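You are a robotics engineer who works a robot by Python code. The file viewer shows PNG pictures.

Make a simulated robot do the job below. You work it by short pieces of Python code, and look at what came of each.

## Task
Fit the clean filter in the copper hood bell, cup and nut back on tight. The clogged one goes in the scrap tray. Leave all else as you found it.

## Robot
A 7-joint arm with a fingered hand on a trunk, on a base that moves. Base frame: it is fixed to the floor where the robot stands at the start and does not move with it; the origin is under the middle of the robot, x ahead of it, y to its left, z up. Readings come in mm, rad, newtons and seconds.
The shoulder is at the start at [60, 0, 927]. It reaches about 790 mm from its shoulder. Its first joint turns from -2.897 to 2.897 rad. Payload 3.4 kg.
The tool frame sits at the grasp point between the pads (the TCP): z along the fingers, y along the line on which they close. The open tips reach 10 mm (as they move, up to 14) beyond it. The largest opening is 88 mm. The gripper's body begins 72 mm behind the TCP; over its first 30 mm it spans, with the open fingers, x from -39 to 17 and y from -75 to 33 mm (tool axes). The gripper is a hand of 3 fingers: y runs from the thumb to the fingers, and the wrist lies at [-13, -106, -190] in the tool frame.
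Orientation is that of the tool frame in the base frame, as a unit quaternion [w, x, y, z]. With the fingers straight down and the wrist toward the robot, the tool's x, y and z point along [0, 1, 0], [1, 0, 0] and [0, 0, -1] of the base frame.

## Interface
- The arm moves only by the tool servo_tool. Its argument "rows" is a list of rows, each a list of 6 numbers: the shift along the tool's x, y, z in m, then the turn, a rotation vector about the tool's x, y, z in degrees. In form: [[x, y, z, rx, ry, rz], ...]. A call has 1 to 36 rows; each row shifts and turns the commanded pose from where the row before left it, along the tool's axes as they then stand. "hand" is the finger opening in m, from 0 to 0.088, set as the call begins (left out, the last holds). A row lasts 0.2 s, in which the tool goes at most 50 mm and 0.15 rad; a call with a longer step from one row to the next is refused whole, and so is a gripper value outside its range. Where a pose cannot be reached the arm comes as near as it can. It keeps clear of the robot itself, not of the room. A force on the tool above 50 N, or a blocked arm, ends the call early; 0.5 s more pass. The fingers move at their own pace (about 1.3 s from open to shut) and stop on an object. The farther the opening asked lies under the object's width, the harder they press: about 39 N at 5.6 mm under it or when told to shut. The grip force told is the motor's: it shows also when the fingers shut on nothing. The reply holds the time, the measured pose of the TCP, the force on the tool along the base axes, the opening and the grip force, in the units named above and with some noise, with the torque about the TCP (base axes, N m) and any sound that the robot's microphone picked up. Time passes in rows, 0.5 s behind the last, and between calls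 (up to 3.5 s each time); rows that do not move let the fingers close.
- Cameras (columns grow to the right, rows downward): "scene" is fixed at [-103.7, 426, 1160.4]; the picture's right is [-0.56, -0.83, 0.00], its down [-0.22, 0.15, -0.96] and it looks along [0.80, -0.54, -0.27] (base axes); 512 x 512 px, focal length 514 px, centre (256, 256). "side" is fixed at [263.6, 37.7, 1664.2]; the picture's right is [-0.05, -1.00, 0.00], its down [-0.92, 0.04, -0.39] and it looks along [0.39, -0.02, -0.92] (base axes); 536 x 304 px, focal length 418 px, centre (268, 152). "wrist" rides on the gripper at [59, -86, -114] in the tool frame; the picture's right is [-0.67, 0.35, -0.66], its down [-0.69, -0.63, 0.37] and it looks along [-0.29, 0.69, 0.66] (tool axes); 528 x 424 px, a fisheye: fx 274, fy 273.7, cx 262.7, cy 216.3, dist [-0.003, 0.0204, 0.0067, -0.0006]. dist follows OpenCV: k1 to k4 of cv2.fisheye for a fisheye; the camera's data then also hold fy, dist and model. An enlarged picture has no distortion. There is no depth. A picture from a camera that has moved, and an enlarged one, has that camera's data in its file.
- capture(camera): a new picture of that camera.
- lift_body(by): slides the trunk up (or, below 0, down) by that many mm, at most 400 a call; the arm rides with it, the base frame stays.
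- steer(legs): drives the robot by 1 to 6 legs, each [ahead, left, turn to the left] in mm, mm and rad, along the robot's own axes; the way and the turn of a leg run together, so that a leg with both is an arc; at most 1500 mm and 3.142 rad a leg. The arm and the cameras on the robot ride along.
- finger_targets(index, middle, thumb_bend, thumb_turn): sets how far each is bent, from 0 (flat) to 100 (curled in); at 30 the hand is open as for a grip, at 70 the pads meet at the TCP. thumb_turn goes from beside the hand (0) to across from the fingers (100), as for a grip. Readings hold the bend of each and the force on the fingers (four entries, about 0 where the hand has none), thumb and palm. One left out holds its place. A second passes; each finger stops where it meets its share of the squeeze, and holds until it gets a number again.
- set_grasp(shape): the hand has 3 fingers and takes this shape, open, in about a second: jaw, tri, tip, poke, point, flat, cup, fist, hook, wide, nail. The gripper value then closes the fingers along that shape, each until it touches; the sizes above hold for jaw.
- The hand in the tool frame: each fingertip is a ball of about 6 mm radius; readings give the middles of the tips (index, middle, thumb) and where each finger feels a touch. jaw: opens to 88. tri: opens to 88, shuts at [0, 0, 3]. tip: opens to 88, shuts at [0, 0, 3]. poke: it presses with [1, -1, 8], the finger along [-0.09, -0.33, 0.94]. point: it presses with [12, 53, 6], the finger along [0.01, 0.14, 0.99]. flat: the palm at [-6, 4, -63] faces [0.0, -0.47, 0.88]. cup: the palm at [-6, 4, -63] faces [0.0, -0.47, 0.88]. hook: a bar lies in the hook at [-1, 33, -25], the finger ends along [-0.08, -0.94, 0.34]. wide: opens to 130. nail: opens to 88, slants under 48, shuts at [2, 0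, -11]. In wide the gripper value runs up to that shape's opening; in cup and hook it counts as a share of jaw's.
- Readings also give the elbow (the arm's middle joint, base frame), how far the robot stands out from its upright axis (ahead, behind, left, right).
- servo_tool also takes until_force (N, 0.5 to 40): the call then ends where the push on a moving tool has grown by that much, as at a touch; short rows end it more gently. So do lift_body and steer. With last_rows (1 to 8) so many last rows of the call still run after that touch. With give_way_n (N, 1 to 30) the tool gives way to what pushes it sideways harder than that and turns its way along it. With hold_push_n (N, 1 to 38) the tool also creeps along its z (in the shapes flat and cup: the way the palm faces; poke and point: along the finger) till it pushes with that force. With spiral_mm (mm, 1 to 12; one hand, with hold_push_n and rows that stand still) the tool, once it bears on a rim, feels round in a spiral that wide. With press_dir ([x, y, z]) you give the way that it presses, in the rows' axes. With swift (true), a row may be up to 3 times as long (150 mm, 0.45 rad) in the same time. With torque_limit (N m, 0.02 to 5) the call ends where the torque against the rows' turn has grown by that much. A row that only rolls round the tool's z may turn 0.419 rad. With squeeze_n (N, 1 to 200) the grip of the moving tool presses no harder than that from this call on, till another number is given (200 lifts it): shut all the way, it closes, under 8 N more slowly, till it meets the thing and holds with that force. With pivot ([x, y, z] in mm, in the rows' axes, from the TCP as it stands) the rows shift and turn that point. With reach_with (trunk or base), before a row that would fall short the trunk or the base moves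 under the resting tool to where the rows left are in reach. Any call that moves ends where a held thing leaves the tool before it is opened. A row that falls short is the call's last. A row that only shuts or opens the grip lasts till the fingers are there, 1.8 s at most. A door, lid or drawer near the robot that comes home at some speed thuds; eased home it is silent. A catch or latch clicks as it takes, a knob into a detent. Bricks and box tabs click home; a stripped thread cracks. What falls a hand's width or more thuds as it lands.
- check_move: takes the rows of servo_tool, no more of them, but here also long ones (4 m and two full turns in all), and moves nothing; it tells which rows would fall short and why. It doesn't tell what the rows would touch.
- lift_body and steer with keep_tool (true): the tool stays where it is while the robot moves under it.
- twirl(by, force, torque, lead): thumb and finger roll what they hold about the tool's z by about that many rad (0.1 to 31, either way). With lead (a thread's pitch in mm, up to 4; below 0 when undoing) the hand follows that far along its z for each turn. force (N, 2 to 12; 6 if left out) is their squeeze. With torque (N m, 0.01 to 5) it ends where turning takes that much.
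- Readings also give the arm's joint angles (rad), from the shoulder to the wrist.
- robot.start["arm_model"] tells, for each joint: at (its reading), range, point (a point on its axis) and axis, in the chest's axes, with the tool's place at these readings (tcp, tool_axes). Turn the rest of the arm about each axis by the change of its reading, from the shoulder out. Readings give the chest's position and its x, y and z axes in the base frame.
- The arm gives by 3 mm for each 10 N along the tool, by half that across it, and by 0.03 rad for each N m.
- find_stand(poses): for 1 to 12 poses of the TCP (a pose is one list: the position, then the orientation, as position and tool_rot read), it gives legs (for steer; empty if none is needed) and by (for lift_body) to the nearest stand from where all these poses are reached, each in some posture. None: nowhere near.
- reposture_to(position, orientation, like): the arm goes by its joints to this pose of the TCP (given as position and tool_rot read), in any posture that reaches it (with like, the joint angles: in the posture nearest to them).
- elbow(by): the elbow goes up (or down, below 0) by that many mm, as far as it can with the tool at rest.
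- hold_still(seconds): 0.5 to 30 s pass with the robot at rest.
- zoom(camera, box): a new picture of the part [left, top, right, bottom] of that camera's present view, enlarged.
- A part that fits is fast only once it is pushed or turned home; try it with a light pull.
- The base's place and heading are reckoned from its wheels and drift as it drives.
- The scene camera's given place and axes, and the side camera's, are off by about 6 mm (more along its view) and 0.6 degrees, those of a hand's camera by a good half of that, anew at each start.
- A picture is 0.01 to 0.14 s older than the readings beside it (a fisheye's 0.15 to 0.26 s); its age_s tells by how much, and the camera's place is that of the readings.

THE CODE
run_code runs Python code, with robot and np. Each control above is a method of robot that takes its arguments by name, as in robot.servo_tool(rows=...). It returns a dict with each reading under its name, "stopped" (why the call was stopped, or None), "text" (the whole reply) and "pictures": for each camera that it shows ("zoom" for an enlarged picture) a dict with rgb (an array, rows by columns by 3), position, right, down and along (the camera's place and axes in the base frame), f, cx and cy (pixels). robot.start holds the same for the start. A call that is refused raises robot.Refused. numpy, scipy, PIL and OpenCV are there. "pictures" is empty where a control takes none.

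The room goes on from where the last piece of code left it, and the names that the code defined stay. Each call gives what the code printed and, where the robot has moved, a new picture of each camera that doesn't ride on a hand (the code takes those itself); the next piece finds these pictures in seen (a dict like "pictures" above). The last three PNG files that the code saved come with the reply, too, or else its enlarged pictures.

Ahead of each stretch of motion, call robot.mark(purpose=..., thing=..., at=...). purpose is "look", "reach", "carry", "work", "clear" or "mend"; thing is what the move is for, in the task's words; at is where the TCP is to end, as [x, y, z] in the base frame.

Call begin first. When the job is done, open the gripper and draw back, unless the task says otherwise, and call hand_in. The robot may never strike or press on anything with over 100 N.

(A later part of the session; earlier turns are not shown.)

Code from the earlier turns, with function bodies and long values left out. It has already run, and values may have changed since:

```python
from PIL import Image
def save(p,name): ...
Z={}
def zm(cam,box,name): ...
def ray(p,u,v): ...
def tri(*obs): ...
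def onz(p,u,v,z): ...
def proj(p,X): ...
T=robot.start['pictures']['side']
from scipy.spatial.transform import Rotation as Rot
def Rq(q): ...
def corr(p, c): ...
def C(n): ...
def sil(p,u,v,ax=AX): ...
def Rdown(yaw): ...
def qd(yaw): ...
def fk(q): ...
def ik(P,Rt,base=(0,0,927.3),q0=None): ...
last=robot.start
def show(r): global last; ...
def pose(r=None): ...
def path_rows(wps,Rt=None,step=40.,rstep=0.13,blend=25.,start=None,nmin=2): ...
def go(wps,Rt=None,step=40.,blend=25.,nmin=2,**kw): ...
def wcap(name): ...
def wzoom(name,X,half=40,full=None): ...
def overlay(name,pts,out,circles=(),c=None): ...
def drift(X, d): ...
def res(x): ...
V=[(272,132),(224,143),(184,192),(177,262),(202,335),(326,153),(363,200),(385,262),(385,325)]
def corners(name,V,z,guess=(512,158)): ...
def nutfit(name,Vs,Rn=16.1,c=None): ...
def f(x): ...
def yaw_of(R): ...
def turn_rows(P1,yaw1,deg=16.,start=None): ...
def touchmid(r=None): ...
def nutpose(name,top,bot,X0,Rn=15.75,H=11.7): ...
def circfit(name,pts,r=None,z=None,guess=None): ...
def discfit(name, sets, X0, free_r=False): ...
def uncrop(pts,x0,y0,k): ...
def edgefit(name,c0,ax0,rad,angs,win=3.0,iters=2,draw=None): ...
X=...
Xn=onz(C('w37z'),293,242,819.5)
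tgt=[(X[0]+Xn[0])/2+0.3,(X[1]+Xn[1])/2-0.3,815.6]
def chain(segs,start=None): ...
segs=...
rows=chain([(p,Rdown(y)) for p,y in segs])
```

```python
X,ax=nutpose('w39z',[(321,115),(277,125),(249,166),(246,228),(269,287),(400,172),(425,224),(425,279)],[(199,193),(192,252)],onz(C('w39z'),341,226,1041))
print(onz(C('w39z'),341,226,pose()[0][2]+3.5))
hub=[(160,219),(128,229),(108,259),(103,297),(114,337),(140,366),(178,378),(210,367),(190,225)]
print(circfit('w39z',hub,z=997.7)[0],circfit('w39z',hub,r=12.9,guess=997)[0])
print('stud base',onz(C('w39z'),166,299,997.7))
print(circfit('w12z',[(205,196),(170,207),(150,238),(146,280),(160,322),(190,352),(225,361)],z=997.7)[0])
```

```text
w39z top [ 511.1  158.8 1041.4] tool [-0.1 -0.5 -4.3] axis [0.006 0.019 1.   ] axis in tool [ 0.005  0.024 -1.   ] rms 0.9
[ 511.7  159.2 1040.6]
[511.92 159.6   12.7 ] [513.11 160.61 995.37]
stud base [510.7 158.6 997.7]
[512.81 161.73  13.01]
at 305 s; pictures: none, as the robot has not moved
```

```python
P,R=pose();d=R.T@np.array([0.4,1.3,-3]);down=R.T@np.array([0,0,-1.])
rows=[list(d/1000)+[0,0,0]]+[list(down*0.003)+[0,0,0]]*3+[list(down*0.0015)+[0,0,0]]*8
r=show(robot.servo_tool(rows=[[float(v) for v in q] for q in rows],until_force=2.5))
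wzoom('w40z',pose()[0]+[0,0,-5],60)
```

```text
{'t': 308.4, 'stopped': "stopped in row 12: the force on the tool changed by as much as was asked; the commanded pose now lies on the row's line, as far along as the tool got", 'position': [511.6, 160.2, 1017.3], 'tool_rot': [-0.003, 0.157, 0.988, 0.001], 'wrist_force': [1.5, -1.5, -1.2], 'wrist_torque': [-0.02, -0.01, 0.02], 'gripper_width': 25.0, 'grasp_force': 11.6}
    finger forces: [5.3, 4.4, 0.0, 0.1, 10.2, 0.0]
    fingertips: [[7.5, 16.8, 2.5], [-8.1, 15.8, 3.0], [0.3, -19.1, 2.4]]
    touch: [[7.6, 13.9, 3.8], [-5.3, 14.5, 2.4], [0.2, -15.6, 2.5]]
    stopped in row 12: the force on the tool changed by as much as was asked; the commanded pose now lies on the row's line, as far along as the tool got
w40z [181, 205, 301, 325] expected px [273.7 248.4]
at 308 s; pictures: scene, side, w40z.png
```

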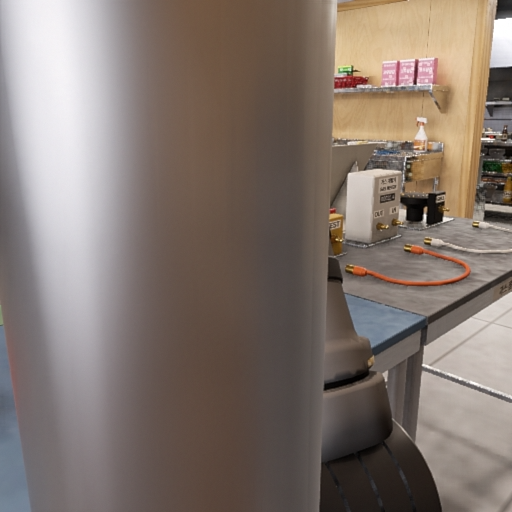

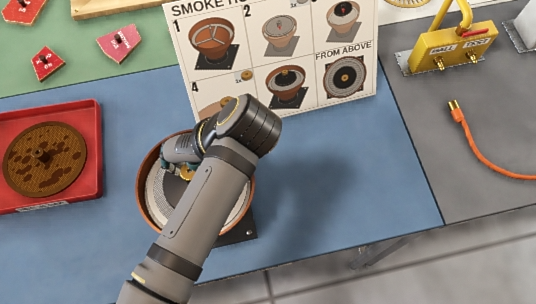

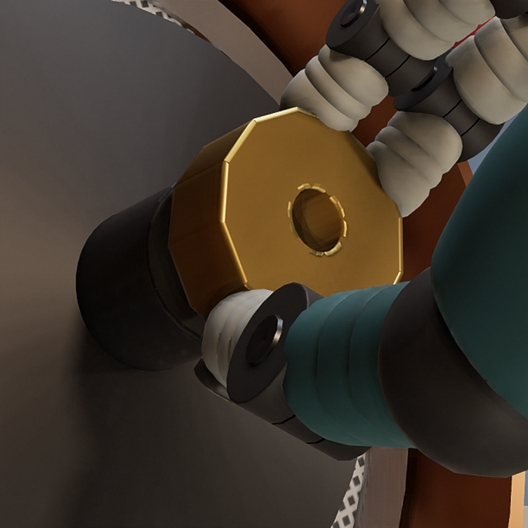

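```python
robot.mark(purpose='work',thing='nut',at=[511.6,160.6,1016])
rows=turn_rows([511.7,160.6,1015.9],-85,deg=13)
r=show(robot.servo_tool(rows=rows+[[0]*6]*2,torque_limit=0.25))
wzoom('w41z',pose()[0]+[0,0,-2],55)
```

```text
{'t': 311.6, 'stopped': None, 'position': [509.0, 159.2, 1015.5], 'tool_rot': [0.001, 0.999, 0.047, 0.005], 'wrist_force': [-3.7, -1.2, 1.8], 'wrist_torque': [0.01, 0.01, 0.02], 'gripper_width': 23.8, 'grasp_force': 11.8}
    mean force: [-4.21, -1.46, 1.93]
    finger forces: [6.4, 5.4, 0.1, 0.0, 9.9, 0.0]
    fingertips: [[6.4, 18.2, 3.5], [-6.5, 16.4, 2.9], [-0.3, -19.5, 2.1]]
    touch: [[6.5, 13.5, 3.2], [-5.8, 13.3, 4.3], [-0.6, -15.2, 2.2]]
w41z [192, 207, 302, 317] expected px [272.2 252.7]
at 312 s; pictures: scene, side, w41z.png
```

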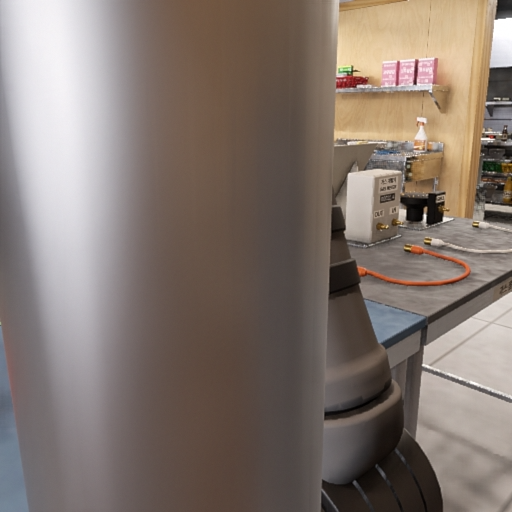

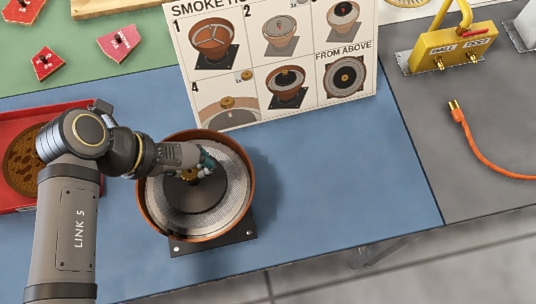

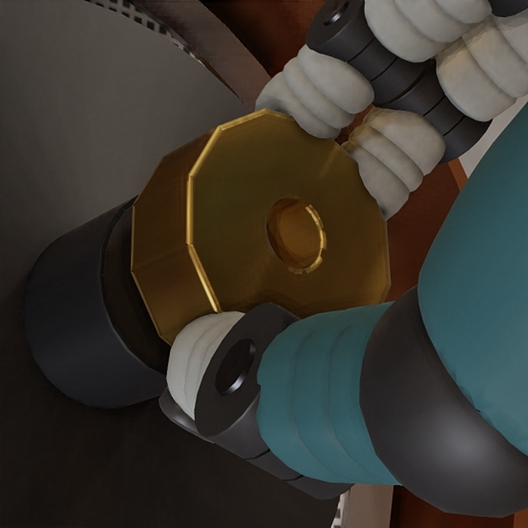

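```python
X,ax=nutpose('w41z',[(265,109),(219,124),(189,175),(190,245),(218,312),(384,216),(390,281)],[(134,204),(132,273),(161,338),(165,155)],onz(C('w41z'),297,236,1021))
X,ax=nutpose('w40z',[(299,108),(254,118),(225,160),(222,223),(245,283),(402,216),(402,273)],[(175,188),(168,247),(203,147)],onz(C('w40z'),318,219,1021))
print(last['robot x, y, heading'],last['chest position'],last['chest axes'])
zm('side',[175,162,205,180],'t41b')
```

```text
w41z top [ 511.2  160.7 1021.3] tool [ 2.4 -1.2 -5.8] axis [-0.006  0.008  1.   ] axis in tool [ 0.005 -0.006 -1.   ] rms 1.5
w40z top [ 510.9  161.3 1022.6] tool [ 1.   0.9 -5.3] axis [0.006 0.005 1.   ] axis in tool [ 0.002  0.008 -1.   ] rms 0.9
[30.2, 231.4, -0.002] [30.5, 231.4, 927.0] [[1.0, -0.0031, 0.0009], [0.0031, 1.0, -0.0004], [-0.0009, 0.0004, 1.0]]
at 312 s; pictures: t41b.png
```

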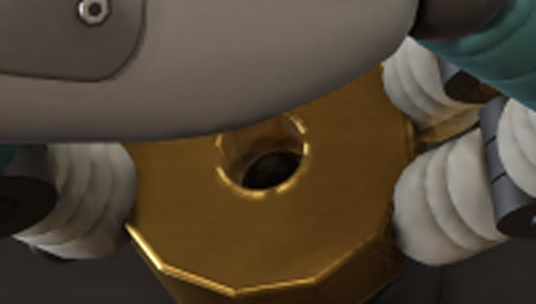

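```python
def roll_rows(total,deg,dz=0.,dxy=(0,0)):
    # pure roll about the tool's z (positive = clockwise from above), dz down in mm, dxy a base-frame shift
    n=int(np.ceil(abs(total)/deg))+1;w=np.ones(n);w[0]=w[-1]=.5;w/=w.sum();R=pose()[1];rows=[]
    for wi in w:
        s=R.T@np.array([dxy[0],dxy[1],0.])*wi
        rows.append([float(s[0]/1000),float(s[1]/1000),float(dz*wi/1000),0,0,float(total*wi)]);R=R@Rot.from_euler('z',total*wi,degrees=True).as_matrix()
    return rows
def brief(r,tag=''):
    global last;last=r
    print(tag,r['t'],r['stopped'],r['position'],'yaw %.1f'%yaw_of(pose()[1]),'tilt',pose()[1][:2,2].round(3),'F',r.get('mean force',r['wrist_force']),'T',r['wrist_torque'],'w',r['gripper_width'],r['grasp_force'],[l for l in r['text'].split('\n') if 'sound' in l.lower() or 'heard' in l.lower()]);return r
def back(total=157,dxy=(0,0),dz=0):
    return brief(robot.servo_tool(rows=[[0]*6]*2+roll_rows(-total,18,dz,dxy),hand=0.046),'back')
def fwd(total=157,deg=14,dz=0.65,tl=0.2,sq=12):
    return brief(robot.servo_tool(rows=[[0]*6]*4+roll_rows(total,deg,dz)+[[0]*6]*2,hand=0.0,squeeze_n=sq,torque_limit=tl),'fwd ')
robot.mark(purpose='work',thing='nut',at=[511.6,160.6,1015])
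back(dz=-0.8,dxy=(0.5,0.3));wzoom('w42z',pose()[0]+[0,0,-2],55)
r=fwd();print(r['touch'])
wzoom('w43z',pose()[0]+[0,0,-2],55)
```

```text
back 316.5 None [512.6, 161.4, 1015.4] yaw 72.2 tilt [ 0.004 -0.001] F [-0.1, 0.9, 0.5] T [-0.03, 0.01, 0.03] w 44.9 0.1 []
w42z [190, 206, 300, 316] expected px [271.1 253.7]
fwd  321.2 None [512.6, 160.1, 1014.7] yaw -84.6 tilt [ 0.014 -0.001] F [-3.76, -5.06, 0.06] T [-0.03, 0.03, 0.03] w 23.5 12.2 []
[[5.9, 12.4, 2.9], [-7.4, 12.3, 2.6], [-0.8, -15.4, 1.3]]
w43z [188, 207, 298, 317] expected px [274.2 250. ]
at 321 s; pictures: scene, side, w42z.png, w43z.png
```

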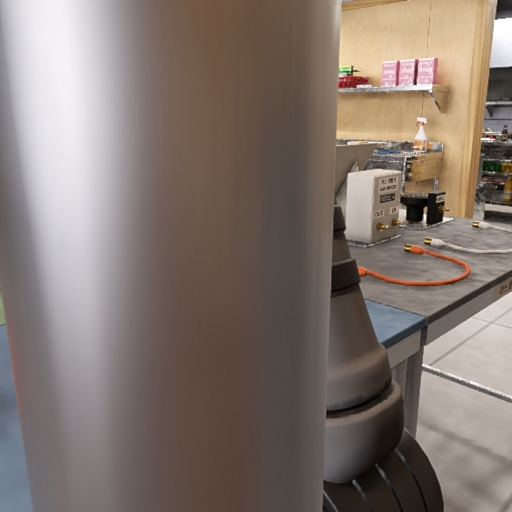

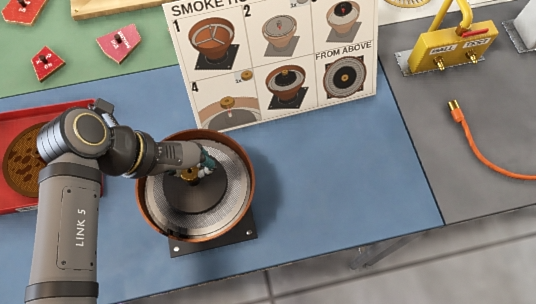

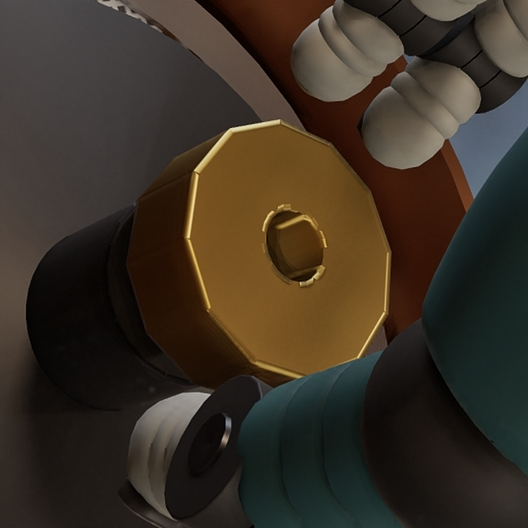

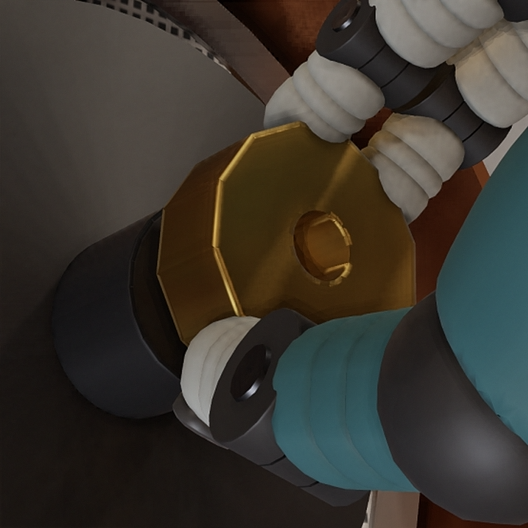

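```python
nutpose('w42z',[(280,121),(231,128),(195,173),(187,238),(208,310),(255,365),(329,141),(369,189),(390,252),(388,314)],[(138,196),(128,262)],onz(C('w42z'),294,246,1021))
nutpose('w43z',[(302,123),(254,134),(220,181),(216,247),(240,315),(415,248),(415,305)],[(163,208),(158,277),(184,342),(199,163)],onz(C('w43z'),323,248,1021))
zm('side',[175,162,205,180],'t43b')
print(onz(C('t41b'),262,152,1021),onz(C('t6b'),266,161,1016.9),onz(C('t_nut'),245,101.5,1015.5))
```

```text
w42z top [ 510.8  159.7 1020.7] tool [ 1.2 -2.1 -5.3] axis [ 0.021 -0.011  1.   ] axis in tool [-0.027 -0.003 -1.   ] rms 1.1
w43z top [ 510.8  160.8 1021. ] tool [-1.6 -0.9 -6.3] axis [-0.001 -0.007  1.   ] axis in tool [ 0.012  0.01  -1.   ] rms 1.6
[ 510.8  161.4 1021. ] [ 511.3  161.8 1016.9] [ 511.6  161.6 1015.5]
at 321 s; pictures: t43b.png
```

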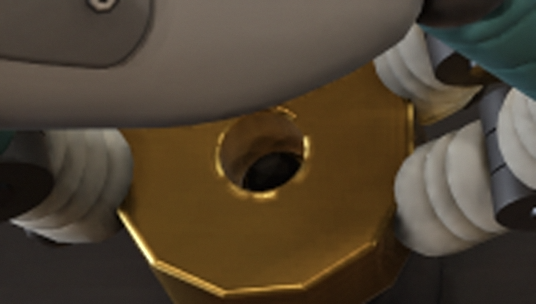

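```python
robot.mark(purpose='work',thing='nut',at=[511,160,1013.5])
for i in range(4):
    rb=back(dz=-1.3 if i==0 else 0,dxy=(-1.0,-0.7) if i==0 else (0,0))
    if rb['stopped']: break
    r=fwd(dz=0.6)
    if r['stopped'] or abs(r['wrist_torque'][2])>0.12 or np.linalg.norm(r.get('mean force',r['wrist_force']))>14: break
wzoom('w44z',pose()[0]+[0,0,-2],55)
zm('side',[175,162,205,180],'t44b')
```

```text
back 326.1 None [510.6, 159.5, 1016.4] yaw 72.1 tilt [ 0.006 -0.003] F [-0.6, 0.4, 0.1] T [-0.02, 0.02, -0.03] w 45.2 0.2 []
fwd  331.2 None [510.3, 159.5, 1015.1] yaw -85.0 tilt [0.008 0.   ] F [-3.53, -2.11, -0.28] T [0.02, 0.03, 0.02] w 25.6 12.1 []
back 335.2 None [511.6, 160.6, 1015.0] yaw 72.2 tilt [0.006 0.001] F [0.5, 0.6, 0.3] T [0.02, 0.0, -0.01] w 45.6 0.1 []
fwd  340.1 None [511.9, 159.4, 1015.9] yaw -85.0 tilt [ 0.01  -0.004] F [-1.2, -3.86, -0.06] T [-0.05, 0.01, 0.0] w 22.7 12.1 []
back 344.1 None [511.4, 160.6, 1016.2] yaw 72.2 tilt [0.006 0.001] F [1.3, -0.1, 0.6] T [0.03, 0.01, 0.03] w 45.2 0.2 []
fwd  349.2 None [509.4, 160.1, 1015.0] yaw -84.8 tilt [0.004 0.   ] F [-4.2, -2.29, 0.57] T [-0.04, -0.01, 0.06] w 23.4 11.6 []
back 353.2 None [511.9, 160.5, 1015.4] yaw 72.2 tilt [ 0.007 -0.005] F [0.0, -0.6, 0.2] T [-0.02, 0.02, -0.02] w 45.3 0.0 []
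fwd  358.3 None [511.0, 159.7, 1014.7] yaw -84.8 tilt [ 0.008 -0.004] F [-1.21, -2.82, 0.46] T [0.0, -0.04, 0.05] w 23.5 11.9 []
w44z [191, 206, 301, 316] expected px [274.  254.2]
at 358 s; pictures: scene, side, w44z.png, t44b.png
```

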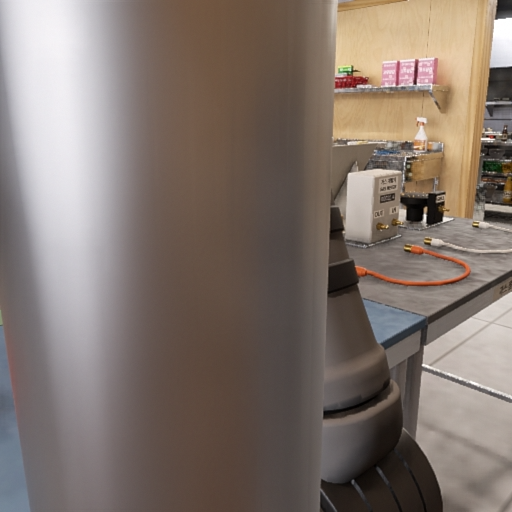

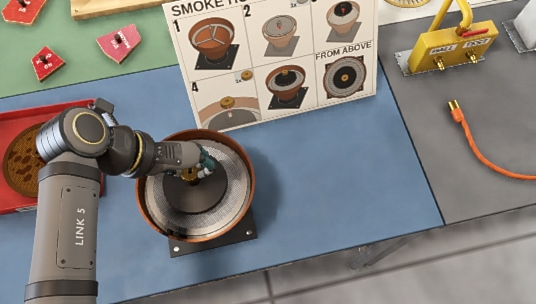

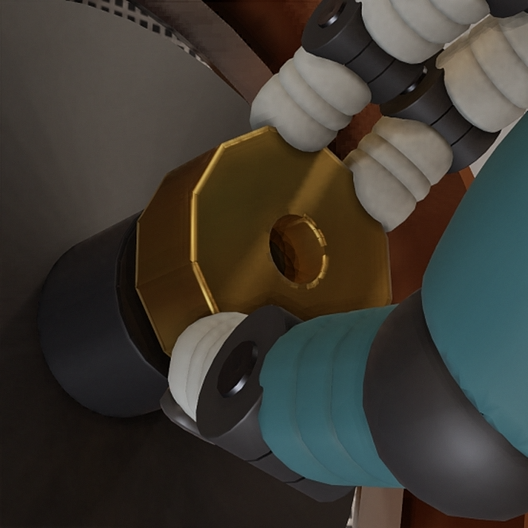

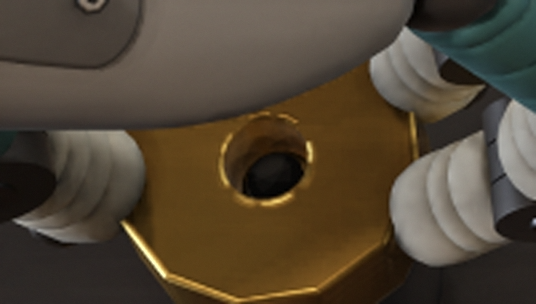

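```python
robot.mark(purpose='work',thing='nut',at=[511,160,1011.5])
for i in range(4):
    rb=back(dz=max(0.,pose()[0][2]-(1013.3-0.6*i)),dxy=(-0.3,-0.3) if i==0 else (0,0))
    if rb['stopped']: break
    r=fwd(dz=0.6,deg=11,tl=0.16,sq=14)
    if r['stopped'] or abs(r['wrist_torque'][2])>0.12 or np.linalg.norm(r.get('mean force',r['wrist_force']))>14: break
wzoom('w45z',pose()[0]+[0,0,-2],55)
zm('side',[175,162,205,180],'t45b')
```

```text
back 362.4 None [510.0, 161.0, 1013.0] yaw 72.2 tilt [ 0.004 -0.001] F [0.0, 0.6, 0.1] T [0.03, -0.02, 0.04] w 45.4 0.0 []
fwd  368.0 None [509.9, 159.3, 1012.8] yaw -84.8 tilt [ 0.008 -0.006] F [-2.84, -3.08, -0.09] T [-0.03, 0.03, 0.02] w 21.9 14.2 []
back 372.0 None [511.3, 159.8, 1013.0] yaw 72.1 tilt [ 0.002 -0.002] F [0.0, -0.4, -0.1] T [0.0, -0.01, -0.03] w 46.4 0.0 []
fwd  377.4 None [511.5, 160.2, 1012.9] yaw -85.3 tilt [ 0.006 -0.004] F [-0.07, -2.51, 0.92] T [-0.03, 0.02, -0.01] w 22.3 14.4 []
back 381.4 None [511.6, 160.7, 1012.7] yaw 71.8 tilt [ 0.004 -0.001] F [-0.5, -0.5, -1.1] T [0.01, 0.01, 0.03] w 44.1 0.0 []
fwd  386.8 None [510.7, 159.6, 1012.6] yaw -85.2 tilt [0.008 0.   ] F [-4.22, -1.99, 0.03] T [-0.02, 0.05, 0.02] w 20.1 14.4 []
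back 391.3 None [511.7, 161.4, 1012.2] yaw 72.1 tilt [0.006 0.001] F [-0.9, -0.7, 0.1] T [0.0, 0.0, 0.0] w 46.6 0.0 []
fwd  396.3 stopped in row 17: the torque grew by the amount asked; the commanded pose is now the measured one [511.7, 160.2, 1011.2] yaw -44.9 tilt [ 0.005 -0.002] F [3.0, 1.0, -0.4] T [0.02, 0.01, 0.2] w 23.3 14.1 []
w45z [190, 208, 300, 318] expected px [273.5 252.9]
at 396 s; pictures: scene, side, w45z.png, t45b.png
```

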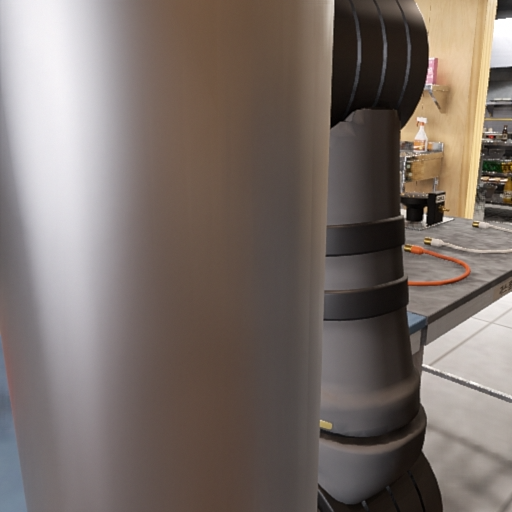

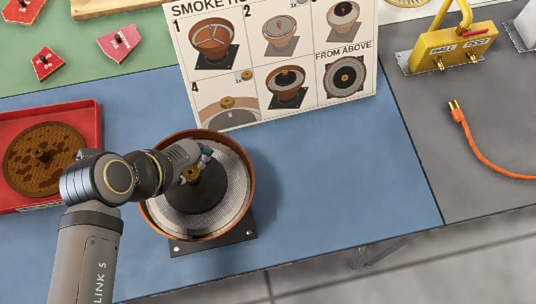

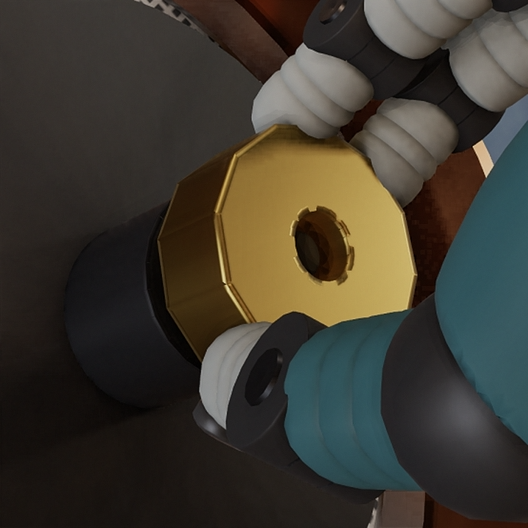

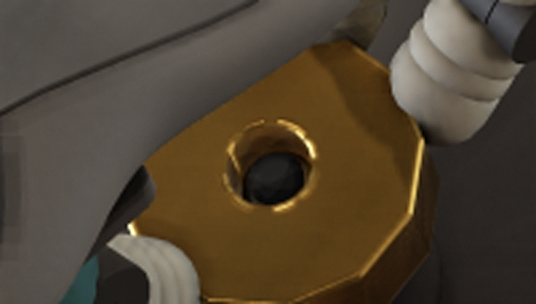

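```python
X0=onz(C('t_nut'),245,101.5,1015.5);print('first hole centre in this zoom',proj(C('t45b'),X0))
V45=[(276,125),(235,154),(216,213),(224,281),(403,210),(416,274)]
print(corners('w45z',V45,1015.5),corners('w3z',V,1015.5))
print(last['touch'],last['finger forces'])
def sidecorners(name,Vs,c):
    cc=onz(C(name),*c,1015.5);Q=np.array([onz(C(name),*v,1015.5)[:2] for v in Vs])-cc[:2]
    return np.degrees(np.arctan2(Q[:,1],Q[:,0])).round(1)%30
print(sidecorners('t_nut',uncrop([(243,55),(360,60),(455,118),(503,215),(492,320),(420,413),(308,468),(190,466),(92,408),(47,312),(60,203),(133,107)],190,50,5),(245,101.5)))
print(sidecorners('t45b',[(421,143),(412,213),(362,274),(329,43),(131,227)],(271,166)))
```

```text
first hole centre in this zoom [269.83474253 162.98038661]
(array([510.6 , 157.8 ,  16.14]), array([11.1, 11. , 11.1,  9.6, 13.5, 12.6])) (array([510.08, 161.09,  15.66]), array([ 9.3,  8. , 11.4, 11. , 11.1,  8.3, 10.1,  9.8, 10.3]))
[[4.4, 13.8, 3.3], [-7.6, 13.9, 2.6], [-1.9, -15.3, 1.7]] [9.4, 6.9, 0.0, 0.0, 11.6, 0.1]
[10.4  9.9  9.7  9.6 11.2 10.9  9.3  9.6  9.6 11.4 12.2 11.5]
[ 6.9  8.3  8.5  7.1 23.1]
at 396 s; pictures: none, as the robot has not moved
```

```python
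robot.mark(purpose='work',thing='nut',at=[511.7,160.2,1011.2])
r=brief(robot.servo_tool(rows=[[0]*6]*4+[[0,0,0,0,0,1.5]]*16,hand=0.0,squeeze_n=30,torque_limit=0.3))
print(r['text'])
wzoom('w46z',pose()[0]+[0,0,-2],55)
zm('side',[175,162,205,180],'t46b')
```

```text
401.5 None [510.3, 159.3, 1010.9] yaw -68.1 tilt [ 0.005 -0.003] F [-4.7, -4.9, 0.8] T [-0.05, -0.04, 0.18] w 18.5 30.0 []
t: 401.5
position: [510.3, 159.3, 1010.9]
tool_rot: [0.002, 0.982, 0.19, 0.002]
wrist_force: [-4.7, -4.9, 0.8]
wrist_torque: [-0.05, -0.04, 0.18]
gripper_width: 18.5
grasp_force: 30.0
shape: tri
bend: [61.0, 64.0, 60.0, 100.0]
finger forces: [17.7, 13.4, 0.0, 0.0, 29.5, 0.1]
fingertips: [[6.9, 16.0, 3.2], [-9.9, 14.2, 1.8], [-1.1, -17.7, 2.1]]
touch: [[6.2, 12.2, 3.8], [-8.3, 11.1, 2.8], [-2.3, -14.6, 2.4]]
joint angles: [-0.136, 0.084, -0.082, 1.541, -0.623, 1.328, 1.337]
elbow: [145.8, 238.9, 1184.0]
joints allow a turn about the tool's z of: [0.873, -2.793]
trunk travel left (down, up): [-400.0, 190.0]
robot x, y, heading: [30.3, 231.3, -0.002]
stands out: [512.0, 253.0, 274.0, 273.0]
chest position: [30.8, 231.7, 926.6]
chest axes: [[1.0, -0.0032, 0.001], [0.0032, 1.0, 0.0], [-0.001, 0.0, 1.0]]
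w46z [190, 206, 300, 316] expected px [270.9 253.8]
at 402 s; pictures: scene, side, w46z.png, t46b.png
```

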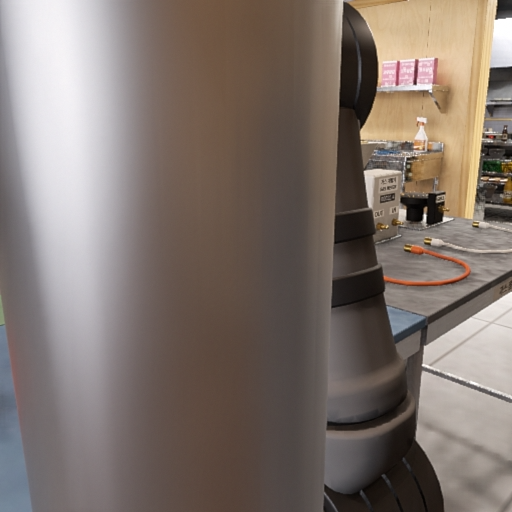

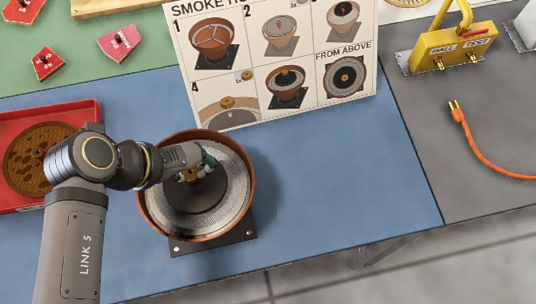

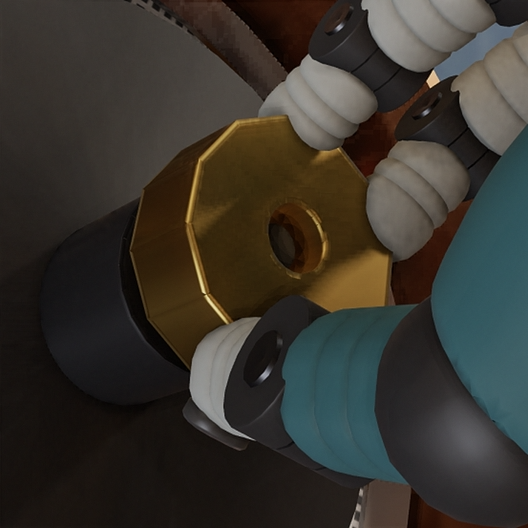

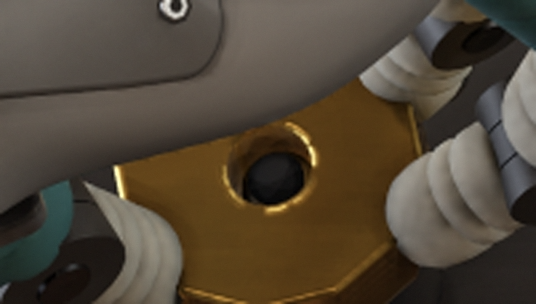

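```python
print(corners('w46z',[(285,117),(237,120),(200,160),(189,225),(205,293),(392,262)],1015.3))
def angle_of(name,Vs,c,z=1015.3):
    cc=onz(C(name),*c,z);Q=np.array([onz(C(name),*v,z)[:2] for v in Vs])-cc[:2]
    return np.degrees(np.arctan2(Q[:,1],Q[:,0])).round(1)%30
print(angle_of('w46z',[(237,120),(200,160),(189,225),(205,293)],(298,238)),angle_of('w45z',V45,(323,244)),angle_of('w3z',V,(288,262)))
print(sidecorners('t46b',[(117,167),(410,108),(335,290)],(271,166)))
o=Image.new('RGB',(1072,608))
for i,n in enumerate(['t44b','t45b','t46b','t6b']): o.paste(Image.fromarray(Z[n]['rgb']),(536*(i%2),304*(i//2)))
o.save('a.png')
```

```text
(array([510.99, 160.14,  15.84]), array([27.6, 26.3, 26.9, 27.4, 26. , 21.8]))
[27.2 27.5 27.6 25.8] [12.4 12.5 12.8 10.8 12.6 11.2] [ 8.8  7.4 10.3 10.6 10.9  8.1 10.4 10.3 11.3]
[27.9 22.1 26.6]
at 402 s; pictures: a.png
```

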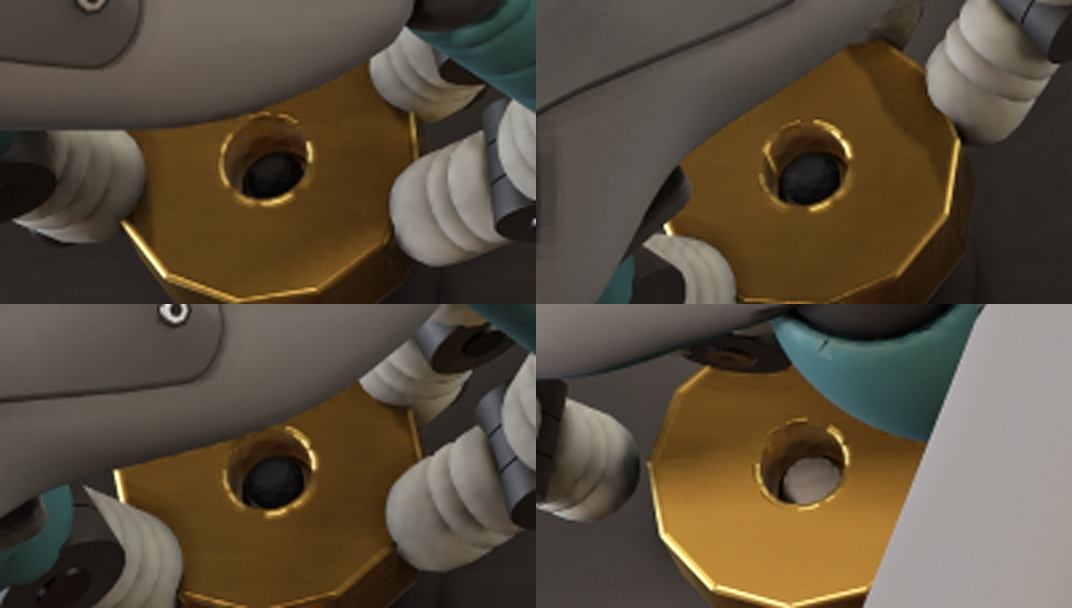

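```python
r=brief(robot.servo_tool(rows=[[0,0,0,0,0,2.0]]*14,torque_limit=0.25))
print(r['touch'],r['finger forces'],r['fingertips'])
wzoom('w47z',pose()[0]+[0,0,-2],55)
zm('side',[175,162,205,180],'t47b')
```

```text
404.1 stopped in row 9: the torque grew by the amount asked; the commanded pose is now the measured one [510.6, 159.1, 1010.9] yaw -83.5 tilt [ 0.004 -0.008] F [-2.1, -0.4, -0.7] T [-0.06, -0.03, 0.41] w 17.2 30.7 []
[[5.3, 12.6, 2.6], [-6.6, 12.2, 3.2], [-3.8, -15.2, 2.1]] [21.1, 11.6, 0.0, 0.0, 33.6, 0.0] [[6.9, 15.0, 2.8], [-7.0, 15.3, 3.1], [-5.8, -17.2, 2.4]]
w47z [192, 205, 302, 315] expected px [271.4 255.2]
at 404 s; pictures: scene, side, w47z.png, t47b.png
```

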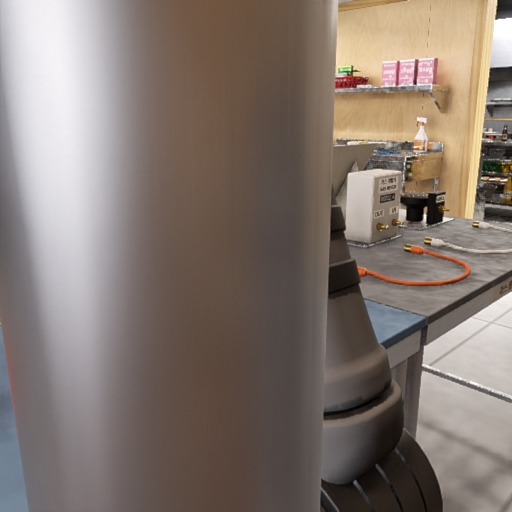

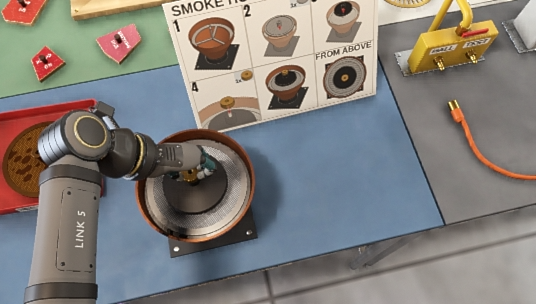

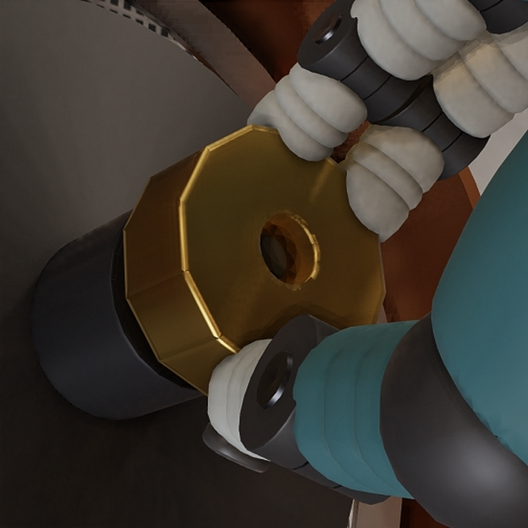

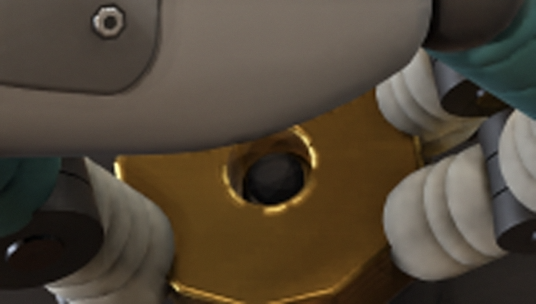

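```python
print(angle_of('w47z',[(251,125),(205,150),(180,204),(185,271),(219,339)],(290,250)))
print(sidecorners('t47b',[(117,158),(171,283),(325,294)],(271,166)))
```

```text
[27.9 28.5 28.  26.1 26.4]
[24.3 21.6 22.6]
at 404 s; pictures: none, as the robot has not moved
```

```python
robot.mark(purpose='work',thing='nut',at=[510.6,159.1,1012.5])
r=brief(robot.servo_tool(rows=[[0,0,-0.001,0,0,0]]*4,until_force=5))
ok=bool(r['stopped'])
if ok:
    robot.mark(purpose='clear',thing='nut',at=[400,215,1110])
    r=brief(robot.servo_tool(rows=[[0]*6]*4+[[0,0,-d/1000,0,0,0] for d in (4,12,18)],hand=0.056))
    wzoom('w48z',[511,160,1010],50)
    go([[505,162,1085],[385,235,1110]],Rdown(-35),step=34,blend=40)
    zm('side',[125,120,270,265],'t_end');zm('side',[175,162,205,180],'t48b')
```

```text
405.5 stopped in row 4: the force on the tool changed by as much as was asked; the commanded pose now lies on the row's line, as far along as the tool got [509.9, 159.1, 1011.0] yaw -83.3 tilt [ 0.003 -0.012] F [-3.3, -0.7, -1.2] T [-0.07, -0.01, 0.45] w 17.2 30.0 []
 408.5 None [512.0, 159.3, 1045.7] yaw -83.9 tilt [ 0.002 -0.008] F [0.9, 0.1, -0.1] T [-0.02, -0.04, 0.01] w 54.4 0.0 []
w48z [164, 225, 264, 325] expected px [282.6 248.6]
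{'t': 411.4, 'stopped': None, 'position': [384.0, 234.2, 1109.8], 'tool_rot': [0.0, 0.887, 0.462, 0.0], 'wrist_force': [-0.4, 0.1, 0.2], 'wrist_torque': [-0.04, 0.0, 0.01], 'gripper_width': 54.4, 'grasp_force': 0.1}
    finger forces: [0.0, 0.0, 0.0, 0.0, 0.1, 0.1]
    fingertips: [[6.9, 33.4, 3.9], [-6.5, 34.1, 2.7], [-0.2, -34.6, 2.5]]
at 411 s; pictures: scene, side, w48z.png, t_end.png, t48b.png
```

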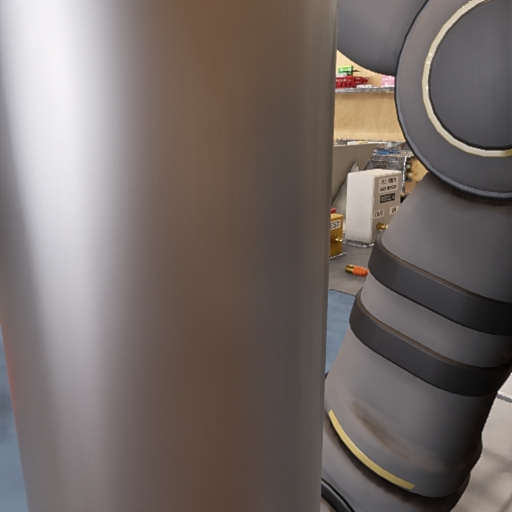

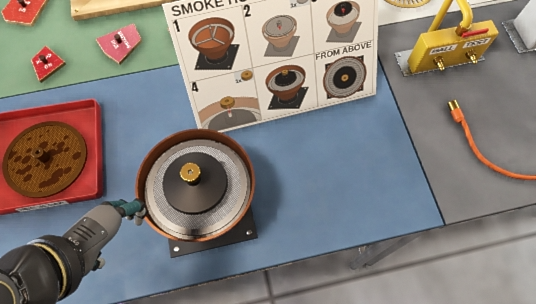

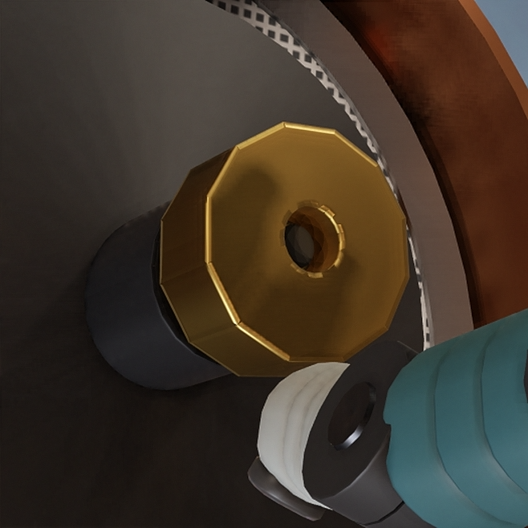

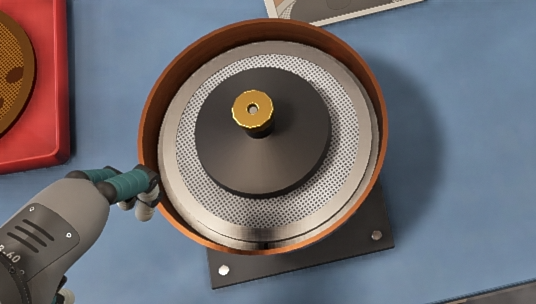

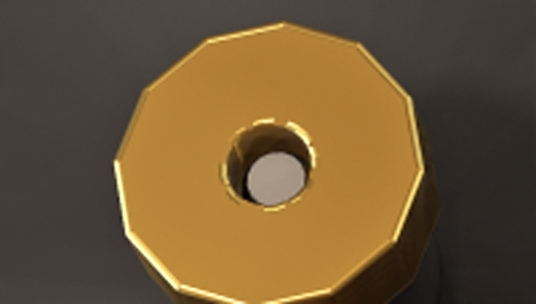

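```python
print(sidecorners('t48b',[(285,23),(359,43),(411,98),(424,169),(394,240),(331,292),(180,289),(128,234),(115,161),(146,91),(208,41)],(270,164)))
zm('side',[145,150,245,215],'t_nut_end')
e=robot.capture(camera='side')['pictures']['side']['rgb']
d=np.abs(e.astype(int)-T['rgb'].astype(int)).max(2)
o=Image.new('RGB',(1072,608));o.paste(Image.fromarray(Z['t_nut']['rgb']),(0,0));o.paste(Image.fromarray(Z['t_nut_end']['rgb']),(536,0))
o.paste(Image.fromarray(e),(0,304));o.paste(Image.fromarray(np.clip(d*3,0,255).astype('uint8')).convert('RGB'),(536,304));o.save('a.png')
```

```text
[26.  25.8 24.8 25.7 25.8 25.  26.4 26.1 26.4 26.6 26.1]
at 411 s; pictures: t_nut_end.png, a.png
```

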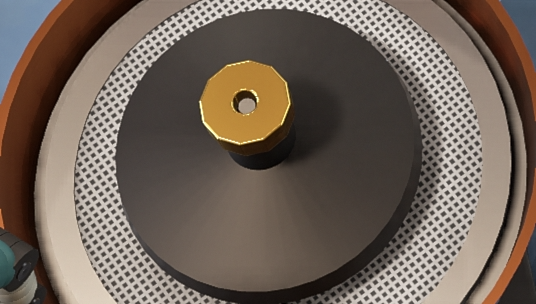

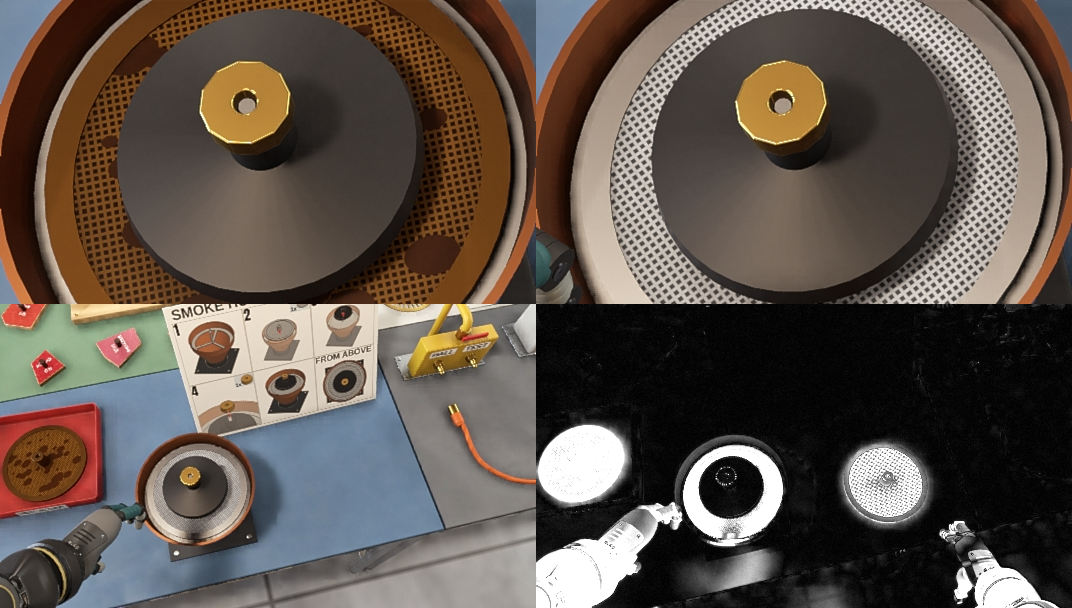

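Request:
hand_in()

```text
Handed in.
```

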